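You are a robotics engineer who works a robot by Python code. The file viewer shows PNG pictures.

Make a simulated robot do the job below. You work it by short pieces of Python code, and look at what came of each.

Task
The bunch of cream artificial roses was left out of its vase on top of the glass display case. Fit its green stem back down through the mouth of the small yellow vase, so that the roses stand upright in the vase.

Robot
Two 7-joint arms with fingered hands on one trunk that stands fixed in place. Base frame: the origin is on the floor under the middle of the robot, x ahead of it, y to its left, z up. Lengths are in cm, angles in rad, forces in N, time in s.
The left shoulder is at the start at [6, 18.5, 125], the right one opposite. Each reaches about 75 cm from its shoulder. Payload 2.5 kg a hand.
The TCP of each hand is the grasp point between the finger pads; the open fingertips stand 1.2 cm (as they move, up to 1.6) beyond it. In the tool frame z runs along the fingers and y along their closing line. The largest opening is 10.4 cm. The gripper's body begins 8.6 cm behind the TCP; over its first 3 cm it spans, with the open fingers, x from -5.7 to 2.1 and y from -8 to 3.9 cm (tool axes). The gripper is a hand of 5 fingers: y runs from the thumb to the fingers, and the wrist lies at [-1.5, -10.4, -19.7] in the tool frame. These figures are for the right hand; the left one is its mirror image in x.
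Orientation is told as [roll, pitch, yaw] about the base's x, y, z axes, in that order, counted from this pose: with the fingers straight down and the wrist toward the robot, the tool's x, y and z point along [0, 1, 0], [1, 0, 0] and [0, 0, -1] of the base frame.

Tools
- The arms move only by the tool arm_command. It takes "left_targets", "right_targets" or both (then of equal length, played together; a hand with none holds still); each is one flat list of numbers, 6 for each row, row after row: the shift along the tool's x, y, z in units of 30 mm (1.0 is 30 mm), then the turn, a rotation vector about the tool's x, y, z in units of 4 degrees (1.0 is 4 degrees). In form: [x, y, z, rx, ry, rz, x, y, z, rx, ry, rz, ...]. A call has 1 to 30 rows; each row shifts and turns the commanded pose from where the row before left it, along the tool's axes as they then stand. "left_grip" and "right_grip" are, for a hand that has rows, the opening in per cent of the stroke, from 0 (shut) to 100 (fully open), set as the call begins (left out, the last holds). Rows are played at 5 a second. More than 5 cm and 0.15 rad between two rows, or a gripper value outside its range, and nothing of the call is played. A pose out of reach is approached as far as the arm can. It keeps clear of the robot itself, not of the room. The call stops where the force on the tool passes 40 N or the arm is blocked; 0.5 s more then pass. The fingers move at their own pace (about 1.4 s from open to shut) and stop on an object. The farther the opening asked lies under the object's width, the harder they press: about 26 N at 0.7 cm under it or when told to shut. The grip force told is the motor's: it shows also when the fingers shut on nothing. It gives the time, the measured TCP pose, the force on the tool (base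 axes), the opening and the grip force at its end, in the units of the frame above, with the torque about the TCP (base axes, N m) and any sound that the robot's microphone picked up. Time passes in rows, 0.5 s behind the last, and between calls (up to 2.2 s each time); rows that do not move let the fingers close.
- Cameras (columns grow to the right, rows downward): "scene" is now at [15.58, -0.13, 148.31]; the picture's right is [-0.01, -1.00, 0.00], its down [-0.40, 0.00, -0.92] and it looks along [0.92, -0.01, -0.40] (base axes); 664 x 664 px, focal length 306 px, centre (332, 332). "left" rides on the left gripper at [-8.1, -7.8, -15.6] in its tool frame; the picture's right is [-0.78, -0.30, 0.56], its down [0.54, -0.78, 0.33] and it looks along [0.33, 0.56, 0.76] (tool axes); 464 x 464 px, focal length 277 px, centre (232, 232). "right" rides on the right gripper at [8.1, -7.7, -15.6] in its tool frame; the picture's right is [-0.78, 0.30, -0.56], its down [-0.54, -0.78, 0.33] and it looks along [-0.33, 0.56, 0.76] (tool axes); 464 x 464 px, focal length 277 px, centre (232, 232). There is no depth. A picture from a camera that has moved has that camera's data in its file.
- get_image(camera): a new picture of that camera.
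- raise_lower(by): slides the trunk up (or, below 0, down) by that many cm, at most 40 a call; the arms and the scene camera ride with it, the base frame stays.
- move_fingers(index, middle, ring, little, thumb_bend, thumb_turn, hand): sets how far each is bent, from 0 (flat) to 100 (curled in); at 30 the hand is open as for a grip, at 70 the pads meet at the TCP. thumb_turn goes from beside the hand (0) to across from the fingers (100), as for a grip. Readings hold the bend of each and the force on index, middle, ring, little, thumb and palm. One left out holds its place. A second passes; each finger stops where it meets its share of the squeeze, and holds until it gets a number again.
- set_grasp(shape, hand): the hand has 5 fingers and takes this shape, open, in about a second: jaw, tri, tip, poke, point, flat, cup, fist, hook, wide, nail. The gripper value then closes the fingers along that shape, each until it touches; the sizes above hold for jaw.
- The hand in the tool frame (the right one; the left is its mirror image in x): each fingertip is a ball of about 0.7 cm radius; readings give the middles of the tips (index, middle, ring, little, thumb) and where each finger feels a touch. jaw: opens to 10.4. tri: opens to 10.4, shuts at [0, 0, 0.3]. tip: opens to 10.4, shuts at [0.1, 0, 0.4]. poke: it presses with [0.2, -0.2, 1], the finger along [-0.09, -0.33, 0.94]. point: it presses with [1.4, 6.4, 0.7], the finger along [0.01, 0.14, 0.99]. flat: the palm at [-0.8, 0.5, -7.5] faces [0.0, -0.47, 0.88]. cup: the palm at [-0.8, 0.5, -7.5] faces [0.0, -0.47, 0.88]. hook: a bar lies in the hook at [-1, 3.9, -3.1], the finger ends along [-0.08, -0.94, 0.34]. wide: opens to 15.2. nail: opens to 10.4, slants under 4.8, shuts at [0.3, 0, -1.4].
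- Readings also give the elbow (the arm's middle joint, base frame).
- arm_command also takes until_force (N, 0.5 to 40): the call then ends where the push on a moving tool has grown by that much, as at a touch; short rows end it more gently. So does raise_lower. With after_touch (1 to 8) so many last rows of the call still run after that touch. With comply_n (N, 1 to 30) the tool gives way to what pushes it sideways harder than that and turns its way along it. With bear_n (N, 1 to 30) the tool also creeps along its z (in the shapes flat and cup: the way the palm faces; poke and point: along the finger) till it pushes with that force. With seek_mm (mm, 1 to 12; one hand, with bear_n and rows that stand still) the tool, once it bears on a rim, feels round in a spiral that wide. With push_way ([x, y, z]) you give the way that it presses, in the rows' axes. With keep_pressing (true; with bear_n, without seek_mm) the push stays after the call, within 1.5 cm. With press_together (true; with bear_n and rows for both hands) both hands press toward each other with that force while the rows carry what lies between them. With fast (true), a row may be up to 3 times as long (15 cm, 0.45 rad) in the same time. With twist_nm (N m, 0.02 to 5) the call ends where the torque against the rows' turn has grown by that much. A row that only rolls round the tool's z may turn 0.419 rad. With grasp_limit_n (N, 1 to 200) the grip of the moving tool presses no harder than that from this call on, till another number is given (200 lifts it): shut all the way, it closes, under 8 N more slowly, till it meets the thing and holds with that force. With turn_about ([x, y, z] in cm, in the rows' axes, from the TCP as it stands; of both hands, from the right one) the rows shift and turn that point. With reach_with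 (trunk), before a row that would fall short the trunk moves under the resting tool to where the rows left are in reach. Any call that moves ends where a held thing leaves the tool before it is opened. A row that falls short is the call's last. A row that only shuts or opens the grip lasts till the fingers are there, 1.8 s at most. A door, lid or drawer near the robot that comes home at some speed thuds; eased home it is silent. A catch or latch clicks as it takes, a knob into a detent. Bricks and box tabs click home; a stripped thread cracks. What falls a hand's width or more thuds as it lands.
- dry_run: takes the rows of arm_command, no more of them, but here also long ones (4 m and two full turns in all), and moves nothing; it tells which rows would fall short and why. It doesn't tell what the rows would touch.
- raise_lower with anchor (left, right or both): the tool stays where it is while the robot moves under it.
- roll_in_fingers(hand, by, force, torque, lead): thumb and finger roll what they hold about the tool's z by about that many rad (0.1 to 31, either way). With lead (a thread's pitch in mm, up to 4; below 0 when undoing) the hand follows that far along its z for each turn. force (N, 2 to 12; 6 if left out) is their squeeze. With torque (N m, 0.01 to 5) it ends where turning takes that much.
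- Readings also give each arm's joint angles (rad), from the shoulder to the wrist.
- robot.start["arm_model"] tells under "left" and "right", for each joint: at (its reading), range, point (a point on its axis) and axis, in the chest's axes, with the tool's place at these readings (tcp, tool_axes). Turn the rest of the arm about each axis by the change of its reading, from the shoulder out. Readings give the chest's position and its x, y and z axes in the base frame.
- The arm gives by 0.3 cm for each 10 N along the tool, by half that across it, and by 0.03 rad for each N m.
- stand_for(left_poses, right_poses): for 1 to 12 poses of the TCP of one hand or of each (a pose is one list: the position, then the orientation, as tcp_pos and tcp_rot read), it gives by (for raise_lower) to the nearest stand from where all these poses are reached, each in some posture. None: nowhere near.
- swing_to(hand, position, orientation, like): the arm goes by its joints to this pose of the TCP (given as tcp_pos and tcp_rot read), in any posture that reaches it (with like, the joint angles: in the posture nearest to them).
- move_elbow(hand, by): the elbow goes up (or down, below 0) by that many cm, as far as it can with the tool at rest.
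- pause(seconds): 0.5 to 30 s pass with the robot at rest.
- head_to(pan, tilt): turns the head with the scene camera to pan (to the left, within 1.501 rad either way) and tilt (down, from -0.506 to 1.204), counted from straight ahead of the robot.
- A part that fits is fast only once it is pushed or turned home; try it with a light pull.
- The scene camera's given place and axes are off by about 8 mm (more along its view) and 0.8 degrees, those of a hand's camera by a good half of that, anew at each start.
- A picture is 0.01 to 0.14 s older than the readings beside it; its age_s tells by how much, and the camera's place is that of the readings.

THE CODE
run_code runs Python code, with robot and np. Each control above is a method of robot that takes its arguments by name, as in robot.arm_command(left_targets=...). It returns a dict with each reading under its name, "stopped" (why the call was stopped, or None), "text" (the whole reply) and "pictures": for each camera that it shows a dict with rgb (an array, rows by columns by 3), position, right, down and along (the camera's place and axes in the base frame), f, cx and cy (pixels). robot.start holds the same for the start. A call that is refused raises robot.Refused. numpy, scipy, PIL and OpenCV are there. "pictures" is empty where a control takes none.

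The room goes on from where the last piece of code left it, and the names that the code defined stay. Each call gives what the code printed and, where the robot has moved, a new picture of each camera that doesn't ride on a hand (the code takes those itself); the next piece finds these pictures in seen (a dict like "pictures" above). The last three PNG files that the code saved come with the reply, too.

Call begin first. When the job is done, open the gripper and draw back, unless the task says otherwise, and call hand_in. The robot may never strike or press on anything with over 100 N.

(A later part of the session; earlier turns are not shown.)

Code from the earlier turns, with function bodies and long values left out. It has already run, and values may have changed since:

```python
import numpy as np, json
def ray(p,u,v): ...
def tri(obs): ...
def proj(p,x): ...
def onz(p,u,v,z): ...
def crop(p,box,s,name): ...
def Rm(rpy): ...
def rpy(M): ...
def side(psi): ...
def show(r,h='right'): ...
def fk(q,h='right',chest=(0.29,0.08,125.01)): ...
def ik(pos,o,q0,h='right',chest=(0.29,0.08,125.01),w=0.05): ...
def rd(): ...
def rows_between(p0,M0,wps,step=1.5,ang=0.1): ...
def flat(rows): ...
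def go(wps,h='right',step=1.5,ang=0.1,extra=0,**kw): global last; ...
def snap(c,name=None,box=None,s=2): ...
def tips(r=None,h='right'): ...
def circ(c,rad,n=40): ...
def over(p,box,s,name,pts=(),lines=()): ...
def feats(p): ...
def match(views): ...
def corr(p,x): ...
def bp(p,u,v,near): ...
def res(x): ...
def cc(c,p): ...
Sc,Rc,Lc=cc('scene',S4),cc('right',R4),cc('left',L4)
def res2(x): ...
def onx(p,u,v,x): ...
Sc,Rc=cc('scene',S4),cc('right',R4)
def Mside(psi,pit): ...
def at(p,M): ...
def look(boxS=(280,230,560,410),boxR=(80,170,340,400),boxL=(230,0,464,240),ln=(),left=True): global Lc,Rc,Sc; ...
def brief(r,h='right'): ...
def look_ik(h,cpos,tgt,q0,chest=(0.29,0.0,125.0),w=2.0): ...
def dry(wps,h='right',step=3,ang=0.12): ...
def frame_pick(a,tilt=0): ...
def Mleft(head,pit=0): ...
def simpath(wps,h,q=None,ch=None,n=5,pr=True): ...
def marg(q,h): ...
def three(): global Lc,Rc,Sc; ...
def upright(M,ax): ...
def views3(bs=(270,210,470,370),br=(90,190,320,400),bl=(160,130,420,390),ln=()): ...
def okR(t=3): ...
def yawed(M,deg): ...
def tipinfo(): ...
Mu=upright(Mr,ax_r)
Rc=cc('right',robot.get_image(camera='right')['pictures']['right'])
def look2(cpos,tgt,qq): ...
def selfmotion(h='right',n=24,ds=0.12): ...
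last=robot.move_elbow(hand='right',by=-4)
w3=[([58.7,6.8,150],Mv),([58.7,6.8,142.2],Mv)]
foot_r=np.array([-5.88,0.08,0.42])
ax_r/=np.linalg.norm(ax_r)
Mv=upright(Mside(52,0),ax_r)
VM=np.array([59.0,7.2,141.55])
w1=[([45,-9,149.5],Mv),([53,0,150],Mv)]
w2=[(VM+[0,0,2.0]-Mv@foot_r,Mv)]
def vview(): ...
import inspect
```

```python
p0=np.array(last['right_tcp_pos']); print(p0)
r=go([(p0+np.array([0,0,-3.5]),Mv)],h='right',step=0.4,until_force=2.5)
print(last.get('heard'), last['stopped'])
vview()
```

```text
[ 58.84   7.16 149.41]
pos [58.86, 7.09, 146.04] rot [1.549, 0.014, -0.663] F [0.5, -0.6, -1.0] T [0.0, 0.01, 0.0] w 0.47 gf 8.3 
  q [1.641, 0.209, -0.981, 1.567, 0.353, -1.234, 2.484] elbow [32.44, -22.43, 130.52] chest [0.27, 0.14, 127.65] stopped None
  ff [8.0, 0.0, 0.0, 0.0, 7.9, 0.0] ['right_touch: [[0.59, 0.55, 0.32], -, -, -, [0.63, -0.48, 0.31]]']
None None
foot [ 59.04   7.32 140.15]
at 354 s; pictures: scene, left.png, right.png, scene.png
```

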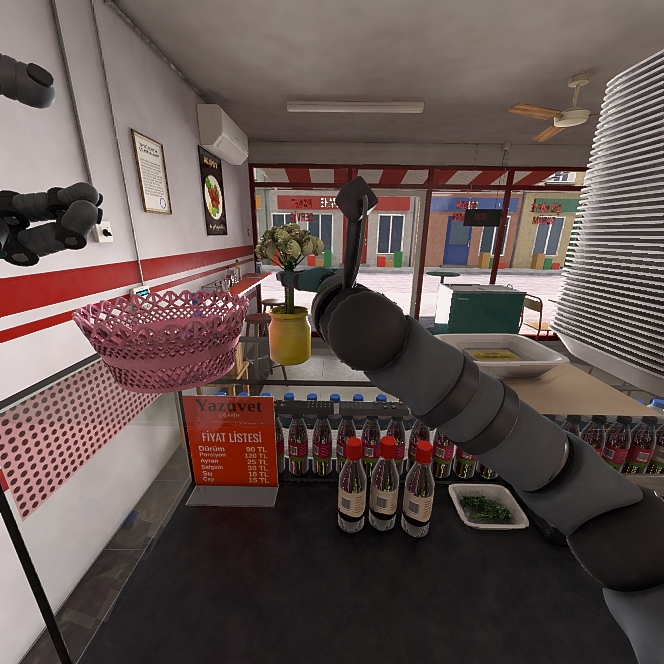

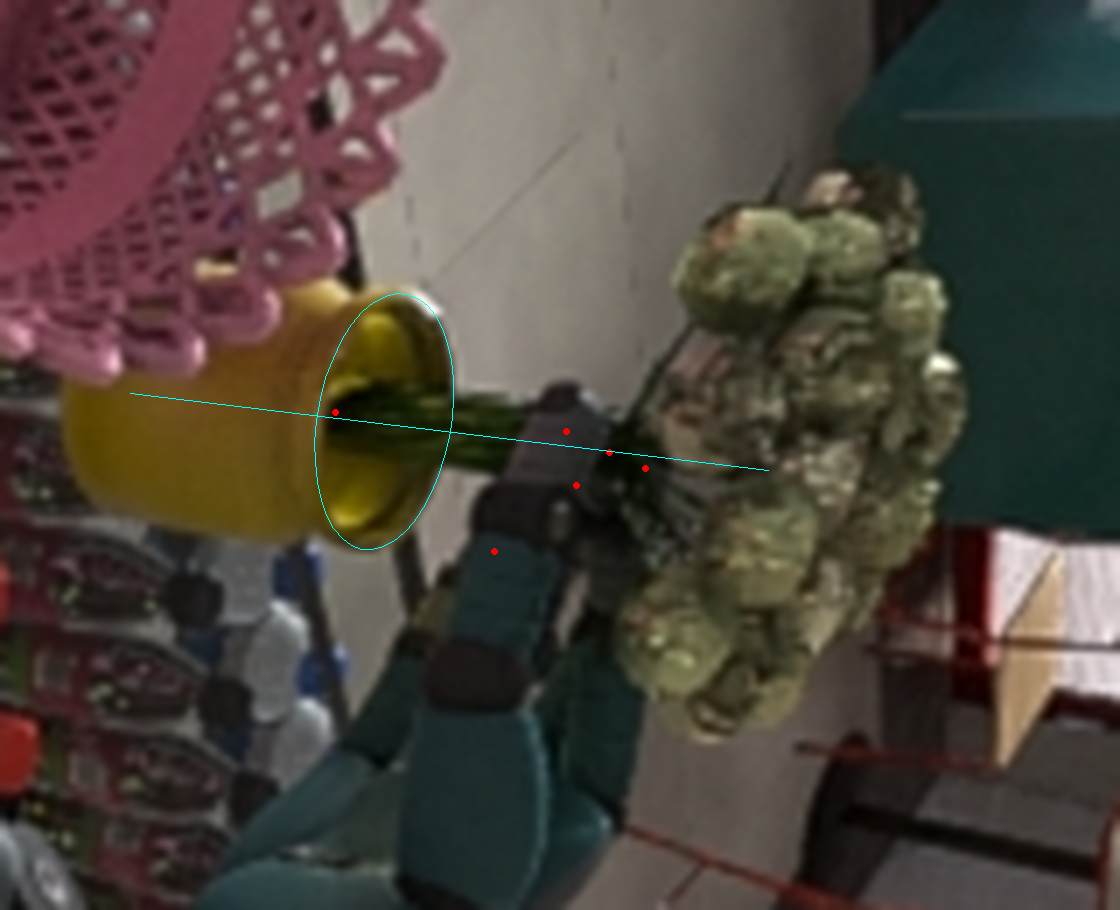

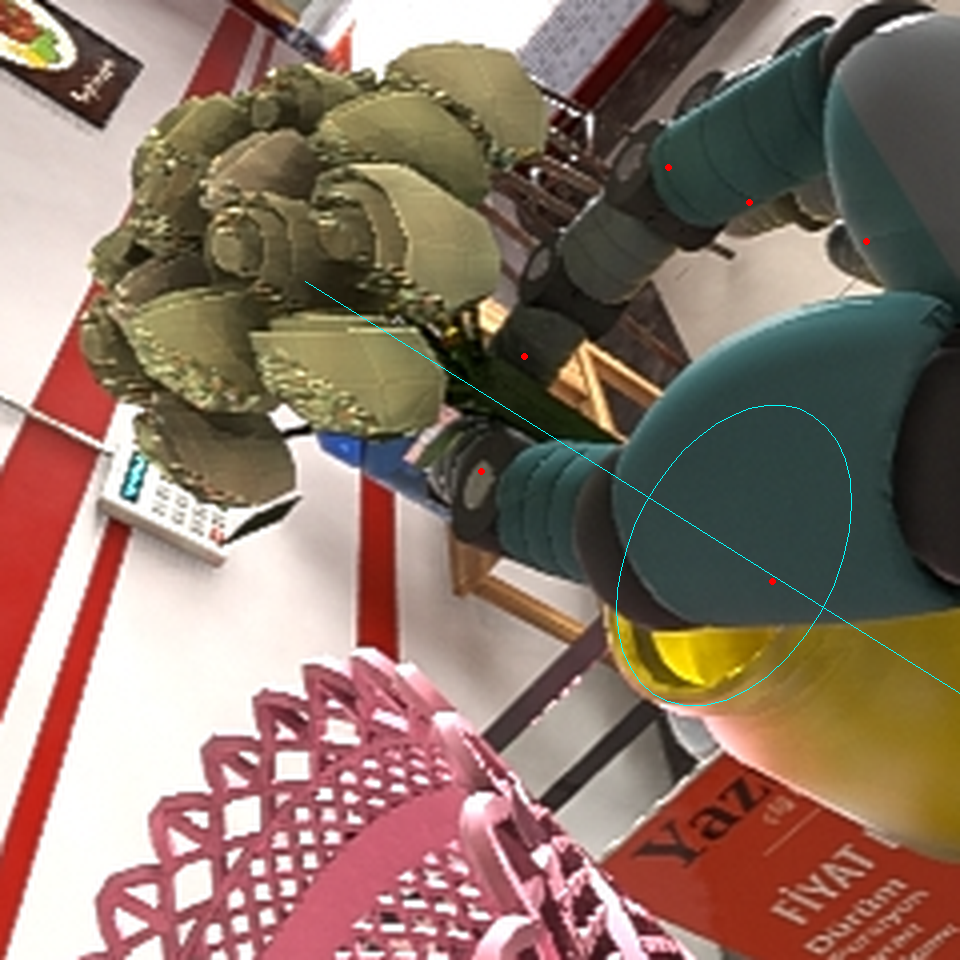

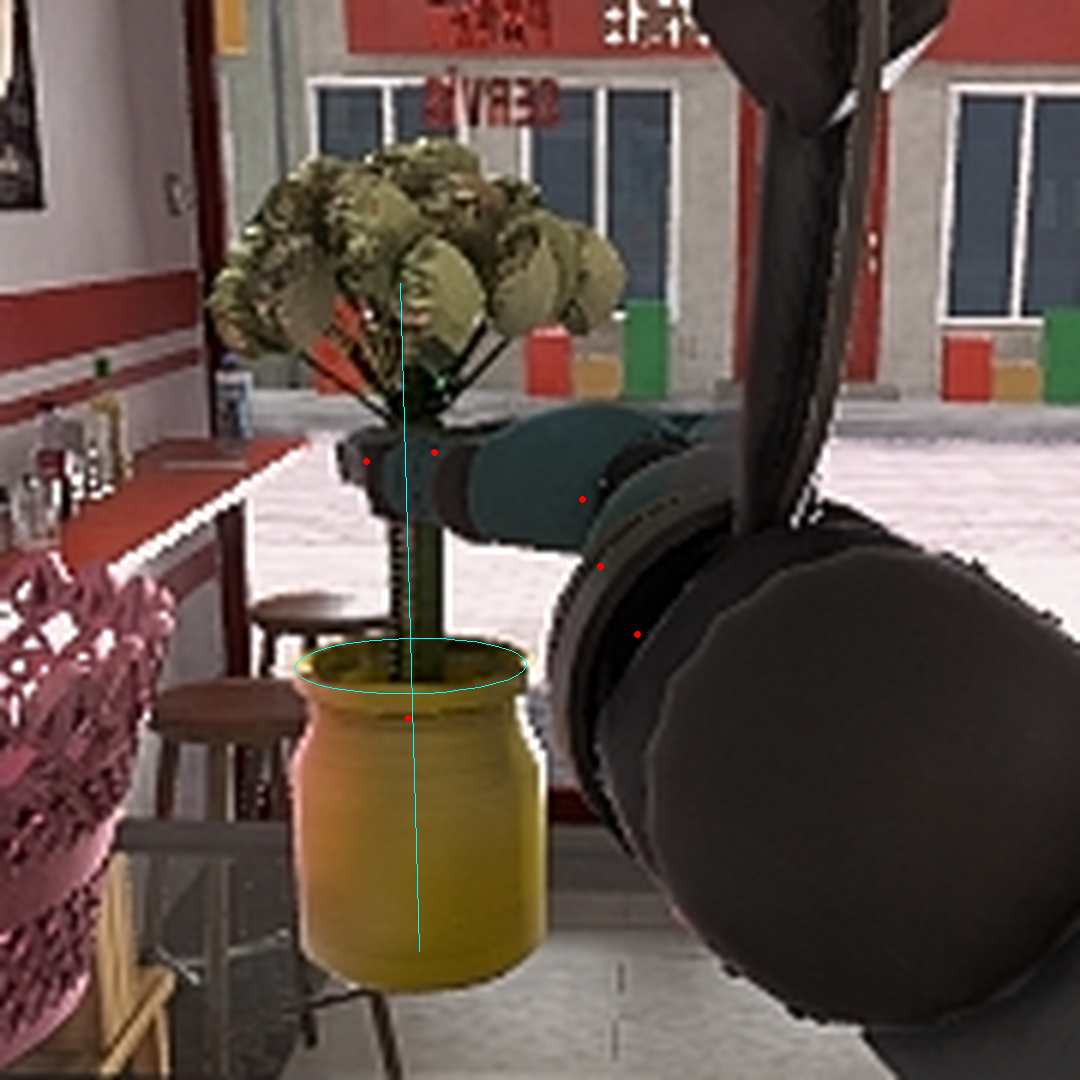

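```python
p0=np.array(last['right_tcp_pos']); print(p0)
r=go([(np.array([p0[0],p0[1]+0.05,143.4]),Mv)],h='right',step=0.3,until_force=2.5)
print(last.get('heard'), last['stopped'])
vview()
```

```text
[ 58.86   7.09 146.04]
pos [58.81, 7.08, 143.33] rot [1.549, 0.014, -0.663] F [-1.1, -0.2, -1.7] T [0.01, -0.01, 0.01] w 0.47 gf 7.7 
  q [1.566, 0.239, -1.012, 1.642, 0.29, -1.23, 2.532] elbow [32.68, -23.43, 129.03] chest [0.42, 0.1, 128.04] stopped None
  ff [7.9, 0.0, 0.0, 0.0, 7.8, 0.0] ['right_touch: [[0.61, 0.59, 0.1], -, -, -, [0.61, -0.42, 0.35]]']
None None
foot [ 58.99   7.31 137.44]
at 357 s; pictures: scene, left.png, right.png, scene.png
```

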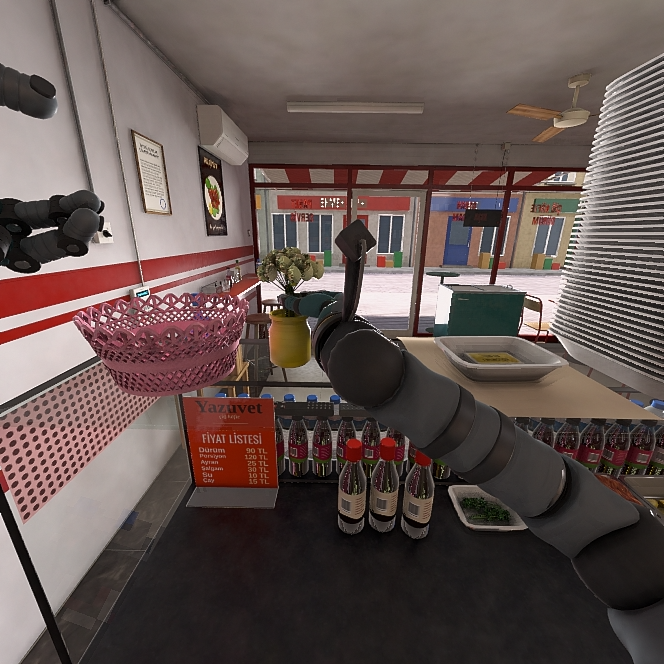

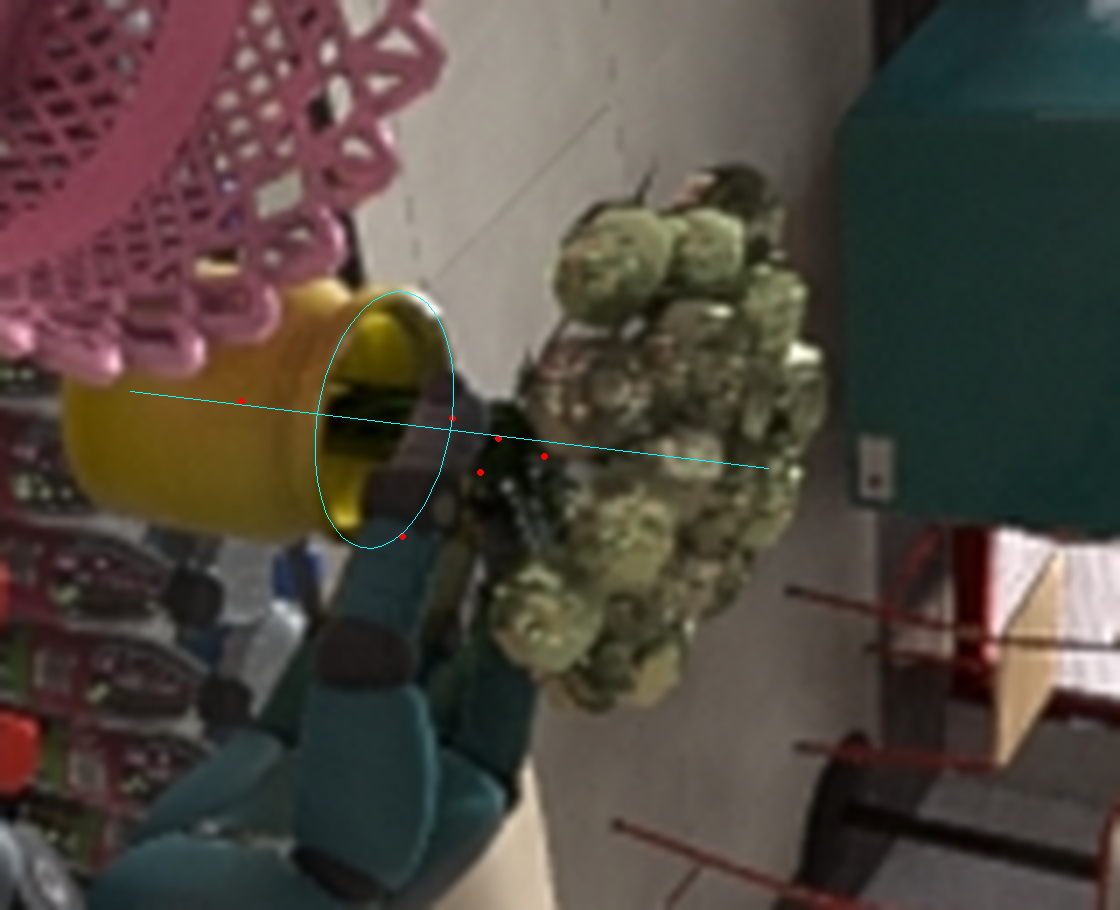

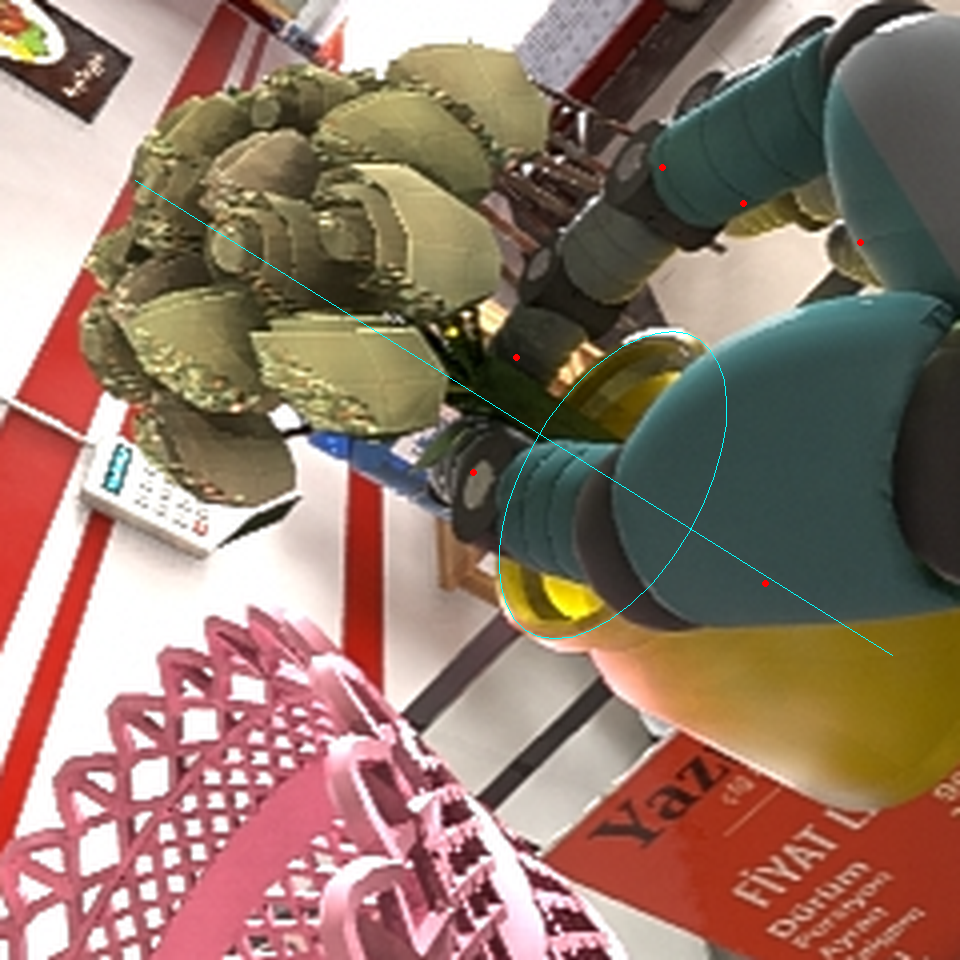

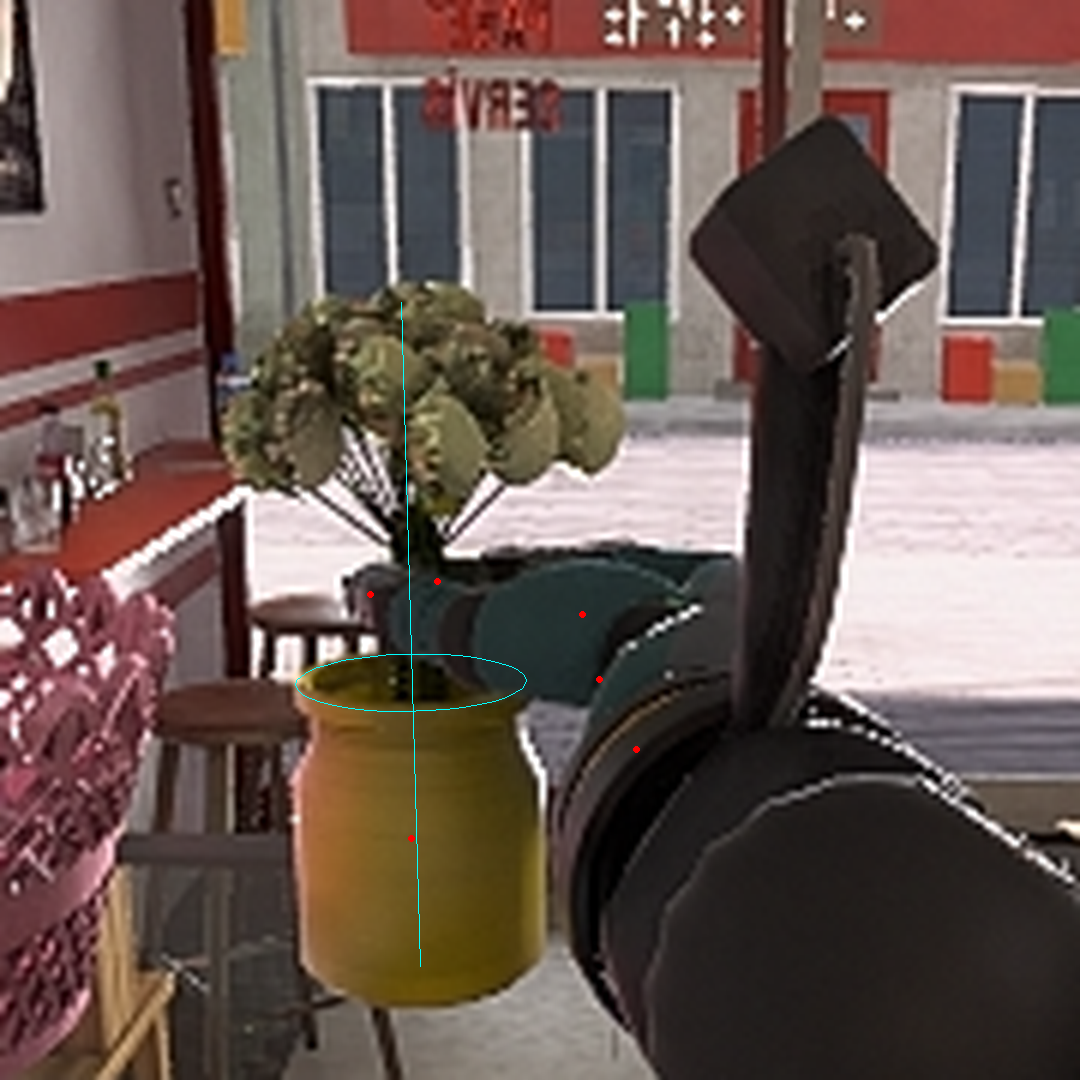

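```python
p0=np.array(last['right_tcp_pos']); print(p0)
r=go([(np.array([p0[0],p0[1]+0.08,142.55]),Mv)],h='right',step=0.15,until_force=2.5,extra=3)
print(last.get('heard'), last['stopped'], last.get('right_mean force'))
vview()
```

```text
[ 58.81   7.08 143.33]
pos [58.88, 7.16, 142.5] rot [1.549, 0.014, -0.663] F [0.0, 0.1, 0.3] T [0.02, 0.03, 0.05] w 0.47 gf 8.0 
  q [1.545, 0.241, -1.018, 1.653, 0.271, -1.227, 2.541] elbow [32.7, -23.37, 128.15] chest [0.41, 0.1, 128.04] stopped None
  ff [7.9, 0.0, 0.1, 0.1, 7.9, 0.0] ['right_touch: [[0.66, 0.63, 0.2], -, -, -, [0.62, -0.4, 0.3]]']
None None [-0.2, -0.03, -0.32]
foot [ 59.06   7.39 136.61]
at 359 s; pictures: scene, left.png, right.png, scene.png
```

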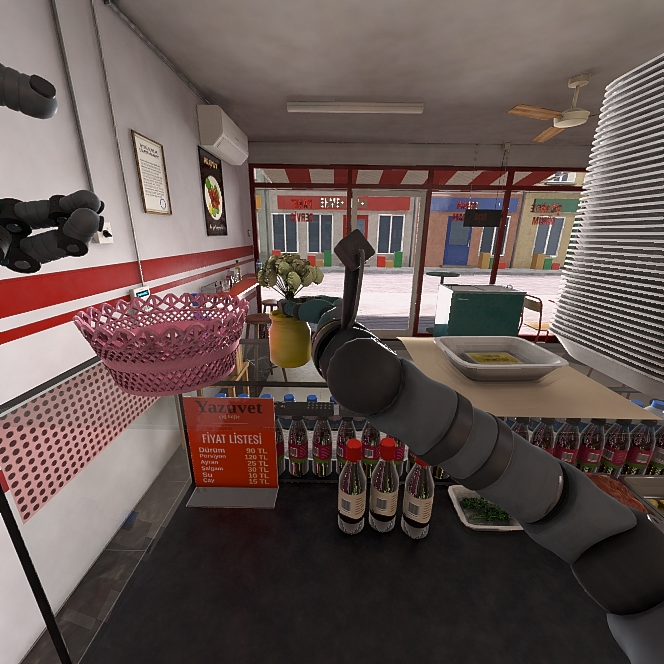

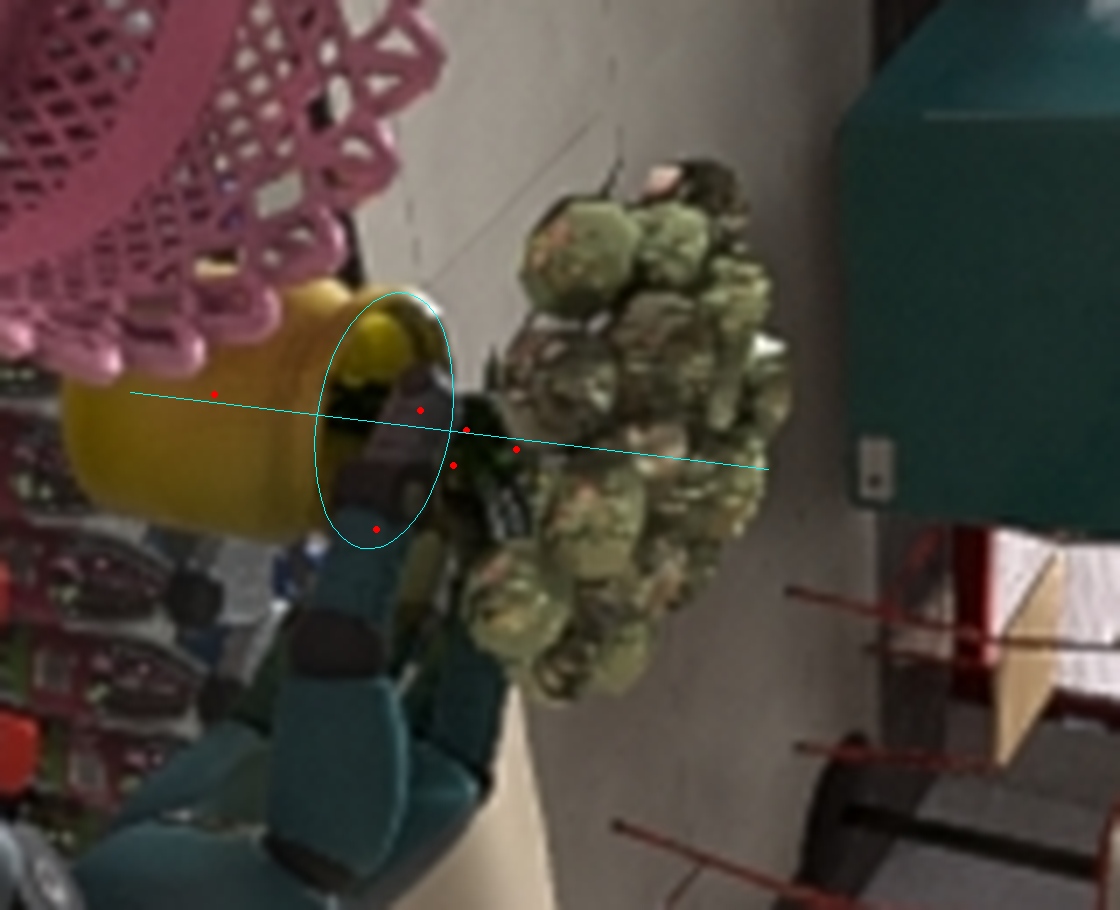

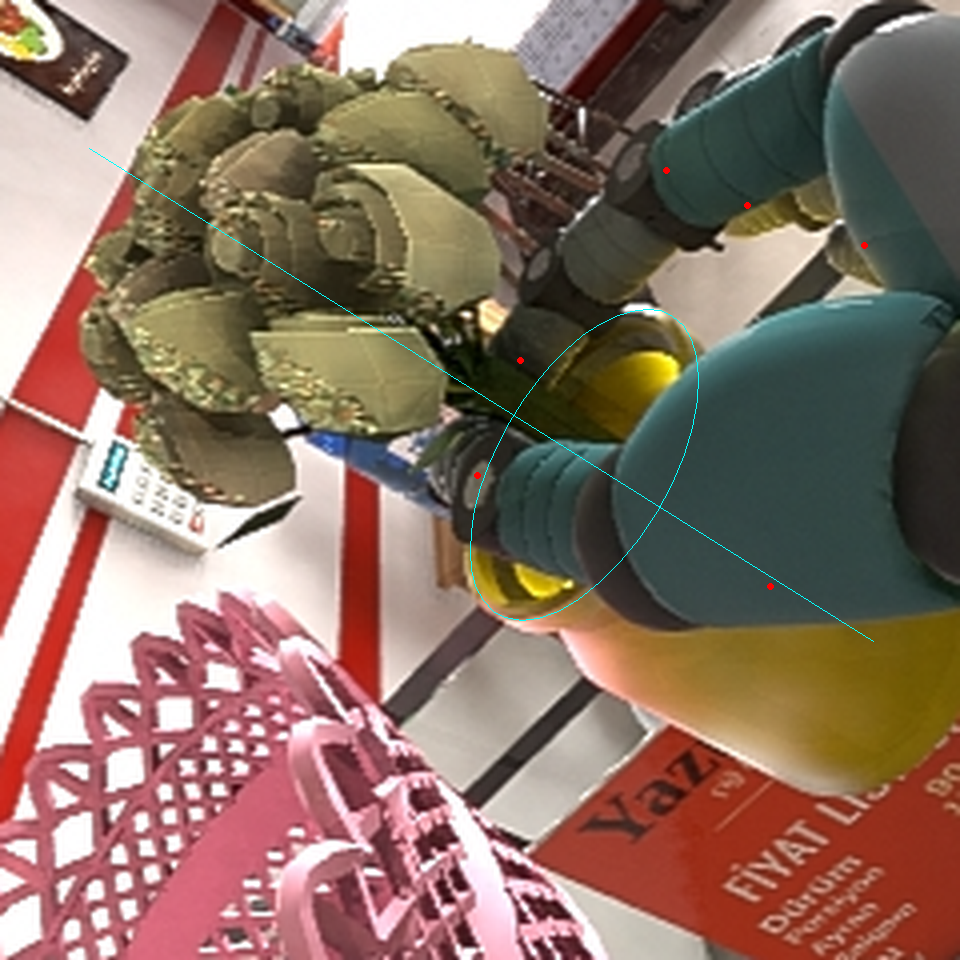

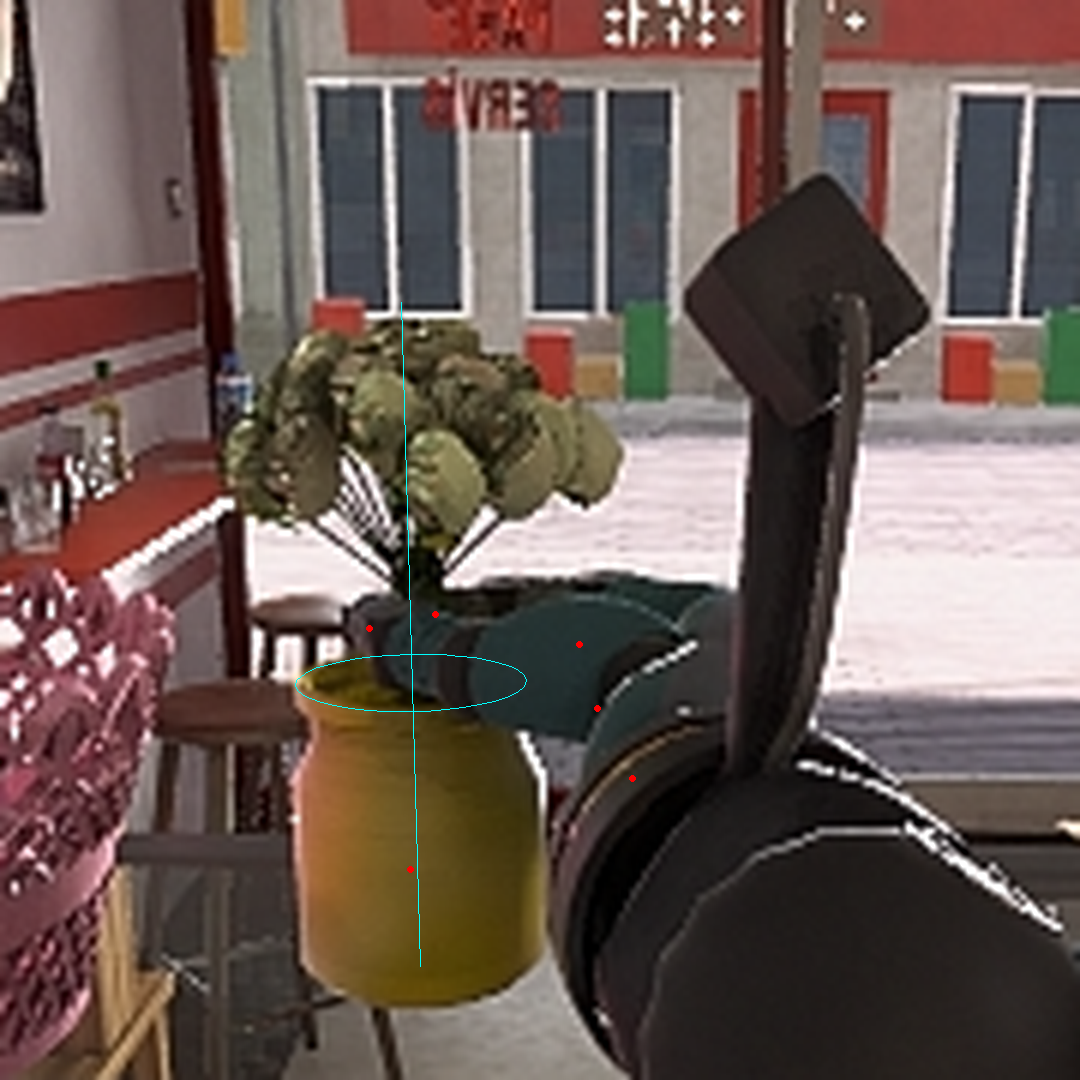

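```python
last=robot.move_fingers(index=68,thumb_bend=68,hand='right')
brief(last,'right'); print(last.get('heard'), last['right_bend'], last['right_fingertips'])
vview()
```

```text
pos [58.88, 7.17, 142.51] rot [1.549, 0.014, -0.663] F [0.7, 0.0, -0.2] T [0.02, -0.01, 0.0] w 1.54 gf 0.5 
  q [1.546, 0.241, -1.018, 1.653, 0.271, -1.227, 2.541] elbow [32.7, -23.37, 128.15] chest [0.41, 0.1, 128.04] stopped None
  ff [0.4, 0.1, 0.0, 0.0, 0.4, 0.0] ['right_touch: [-, -, -, -, [0.81, -1.36, 0.5]]']
None [68.0, 25.0, 25.0, 26.0, 68.0, 97.0] [[0.55, 1.32, 0.22], [-1.12, 6.68, 0.32], [-2.86, 6.74, -0.23], [-4.37, 6.0, -2.09], [0.69, -1.77, 0.52]]
foot [ 59.06   7.4  136.62]
at 360 s; pictures: scene, left.png, right.png, scene.png
```

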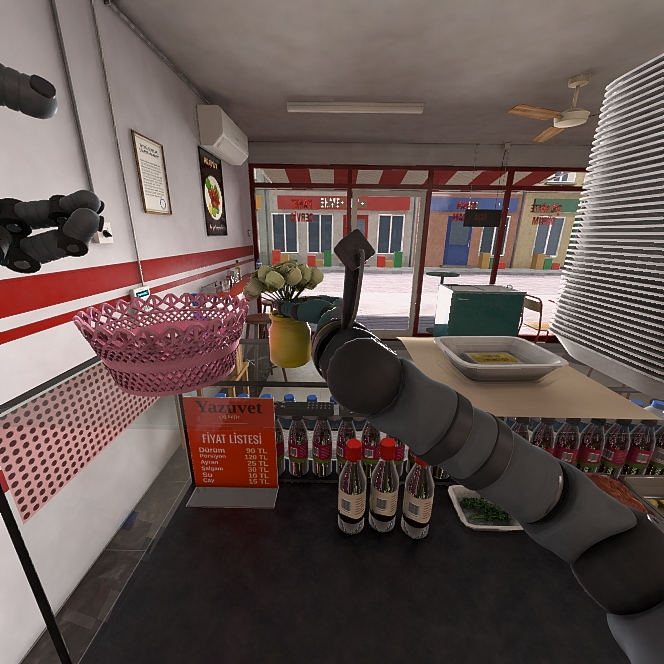

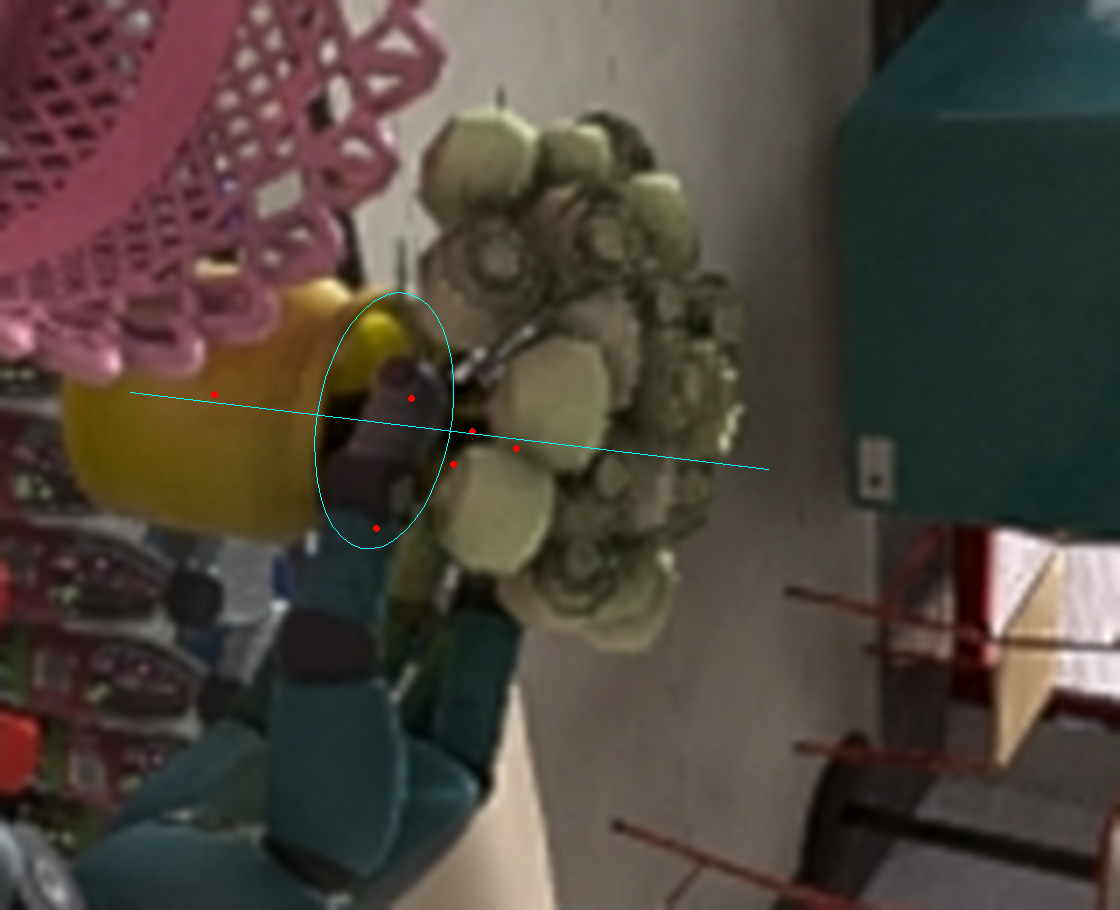

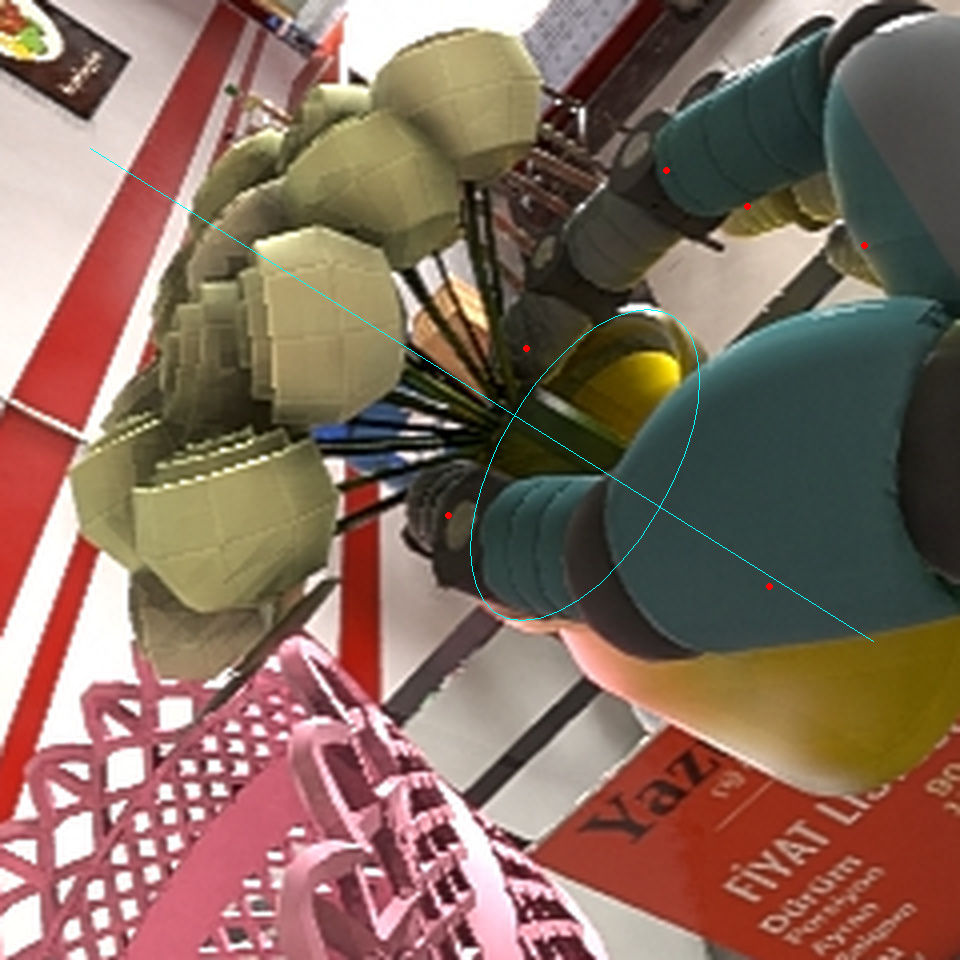

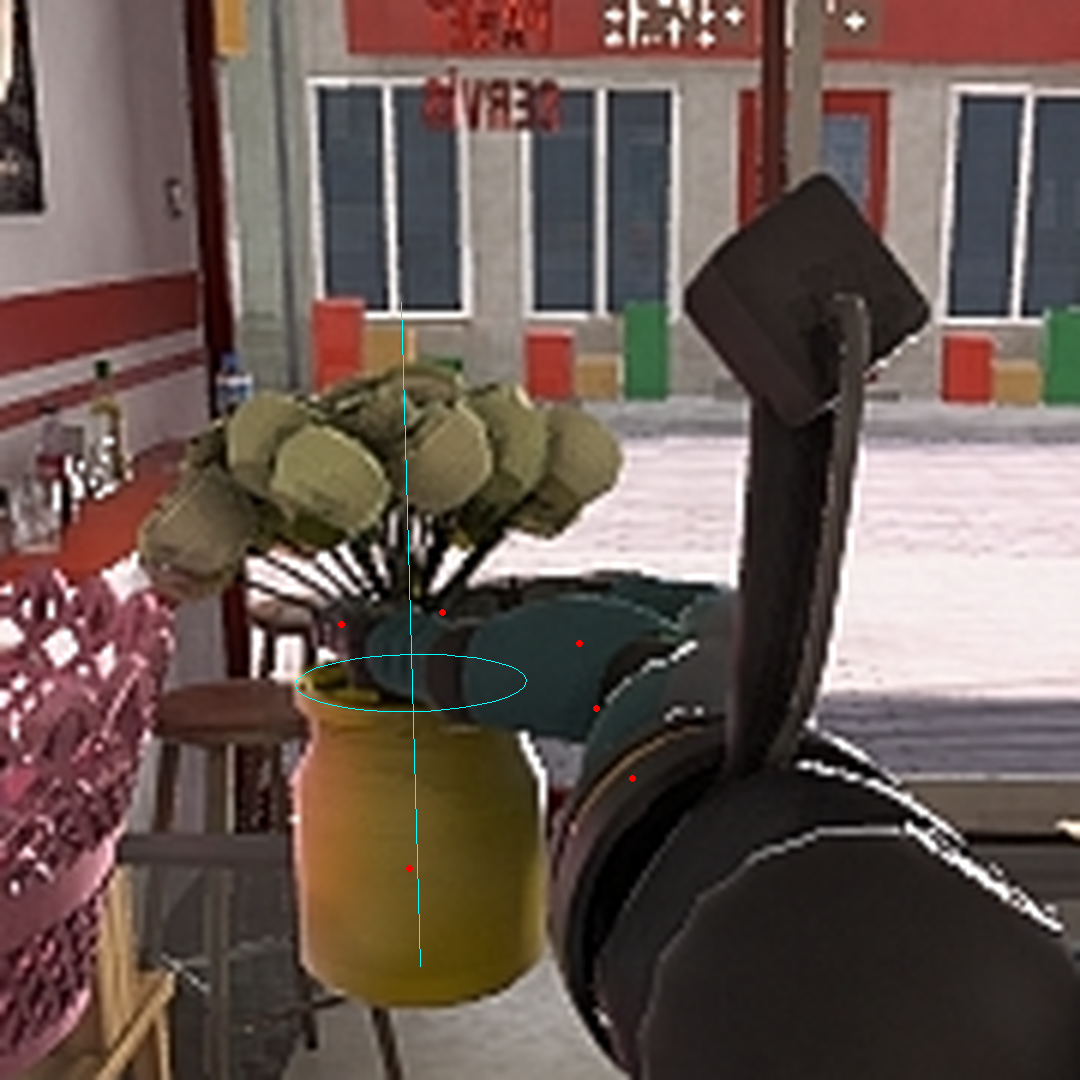

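```python
from scipy.spatial.transform import Rotation as Rot
def Ry_(d): return Rot.from_rotvec([0,np.radians(d),0]).as_matrix()
def Rz_(d): return Rot.from_rotvec([0,0,np.radians(d)]).as_matrix()
ft=np.array(last['right_fingertips']); pin=(ft[0]+ft[4])/2
M0=Rm(last['right_tcp_rot']); p0=np.array(last['right_tcp_pos'])
P0=p0+M0@pin; print('pinch',P0, 'Mv',Mv.round(3))
P1=P0+np.array([-0.2,-1.05,0.1])
wps=[]
for t in np.linspace(0,1,5)[1:]:
    M=Mv@Ry_(-12*t); P=P0+(P1-P0)*t
    wps.append((P-M@pin,M))
print([w[0].round(2) for w in wps], (Mv@Ry_(-12))[:,2])
print(dry(wps,'right',0.15,0.02))
```

```text
pinch [ 58.95   7.61 143.12] Mv [[ 0.02  0.79  0.61]
 [ 0.01 -0.62  0.79]
 [ 1.   -0.01 -0.02]]
[array([ 58.81,   6.88, 142.56]), array([ 58.74,   6.6 , 142.6 ]), array([ 58.68,   6.31, 142.65]), array([ 58.61,   6.03, 142.7 ])] [ 0.6   0.77 -0.23]
12 every row is in reach
right fingertips at the last pose, as now bent (base frame): [[59.8, 5.5, 143.3], [63.9, 2.0, 141.6], [63.3, 1.3, 140.0], [61.4, 0.0, 139.0], [57.6, 7.7, 143.4]]
True
at 360 s; pictures: scene
```

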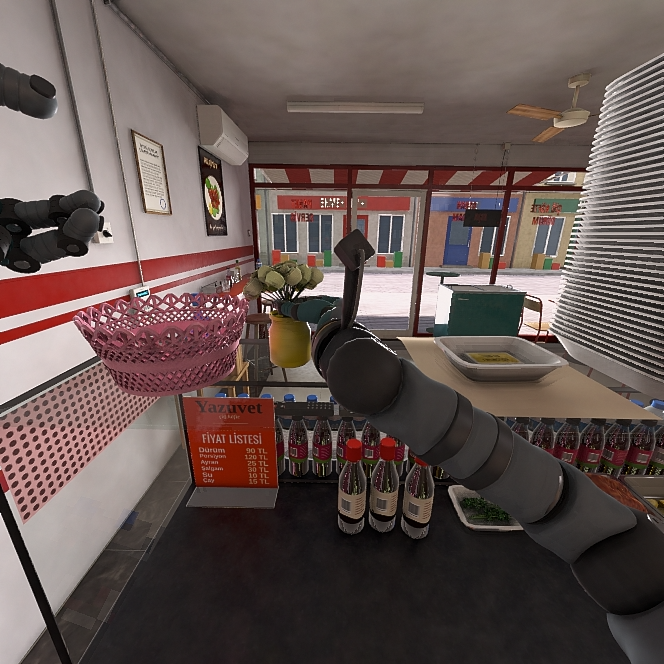

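```python
r=go(wps[:2],h='right',step=0.1,ang=0.012,until_force=2.5)
print(last.get('heard'), last['stopped'], last['right_bend'], last['right_fingertips'])
vview()
```

```text
pos [58.75, 6.73, 142.72] rot [1.444, 0.004, -0.663] F [0.3, 0.0, -1.2] T [0.02, 0.02, 0.01] w 1.33 gf 2.0 
  q [1.604, 0.246, -1.007, 1.625, 0.394, -1.281, 2.431] elbow [32.57, -23.58, 129.9] chest [0.41, 0.09, 128.04] stopped None
  ff [1.6, 0.0, 0.0, 0.1, 1.6, 0.0] ['right_touch: [[0.31, 0.9, 0.35], -, -, -, [0.63, -1.04, 0.65]]']
None None [67.0, 25.0, 25.0, 26.0, 71.0, 97.0] [[0.63, 1.29, 0.33], [-1.12, 6.68, 0.32], [-2.86, 6.74, -0.23], [-4.37, 6.0, -2.09], [0.75, -1.49, 0.52]]
foot [ 58.59   6.44 136.83]
at 362 s; pictures: scene, left.png, right.png, scene.png
```

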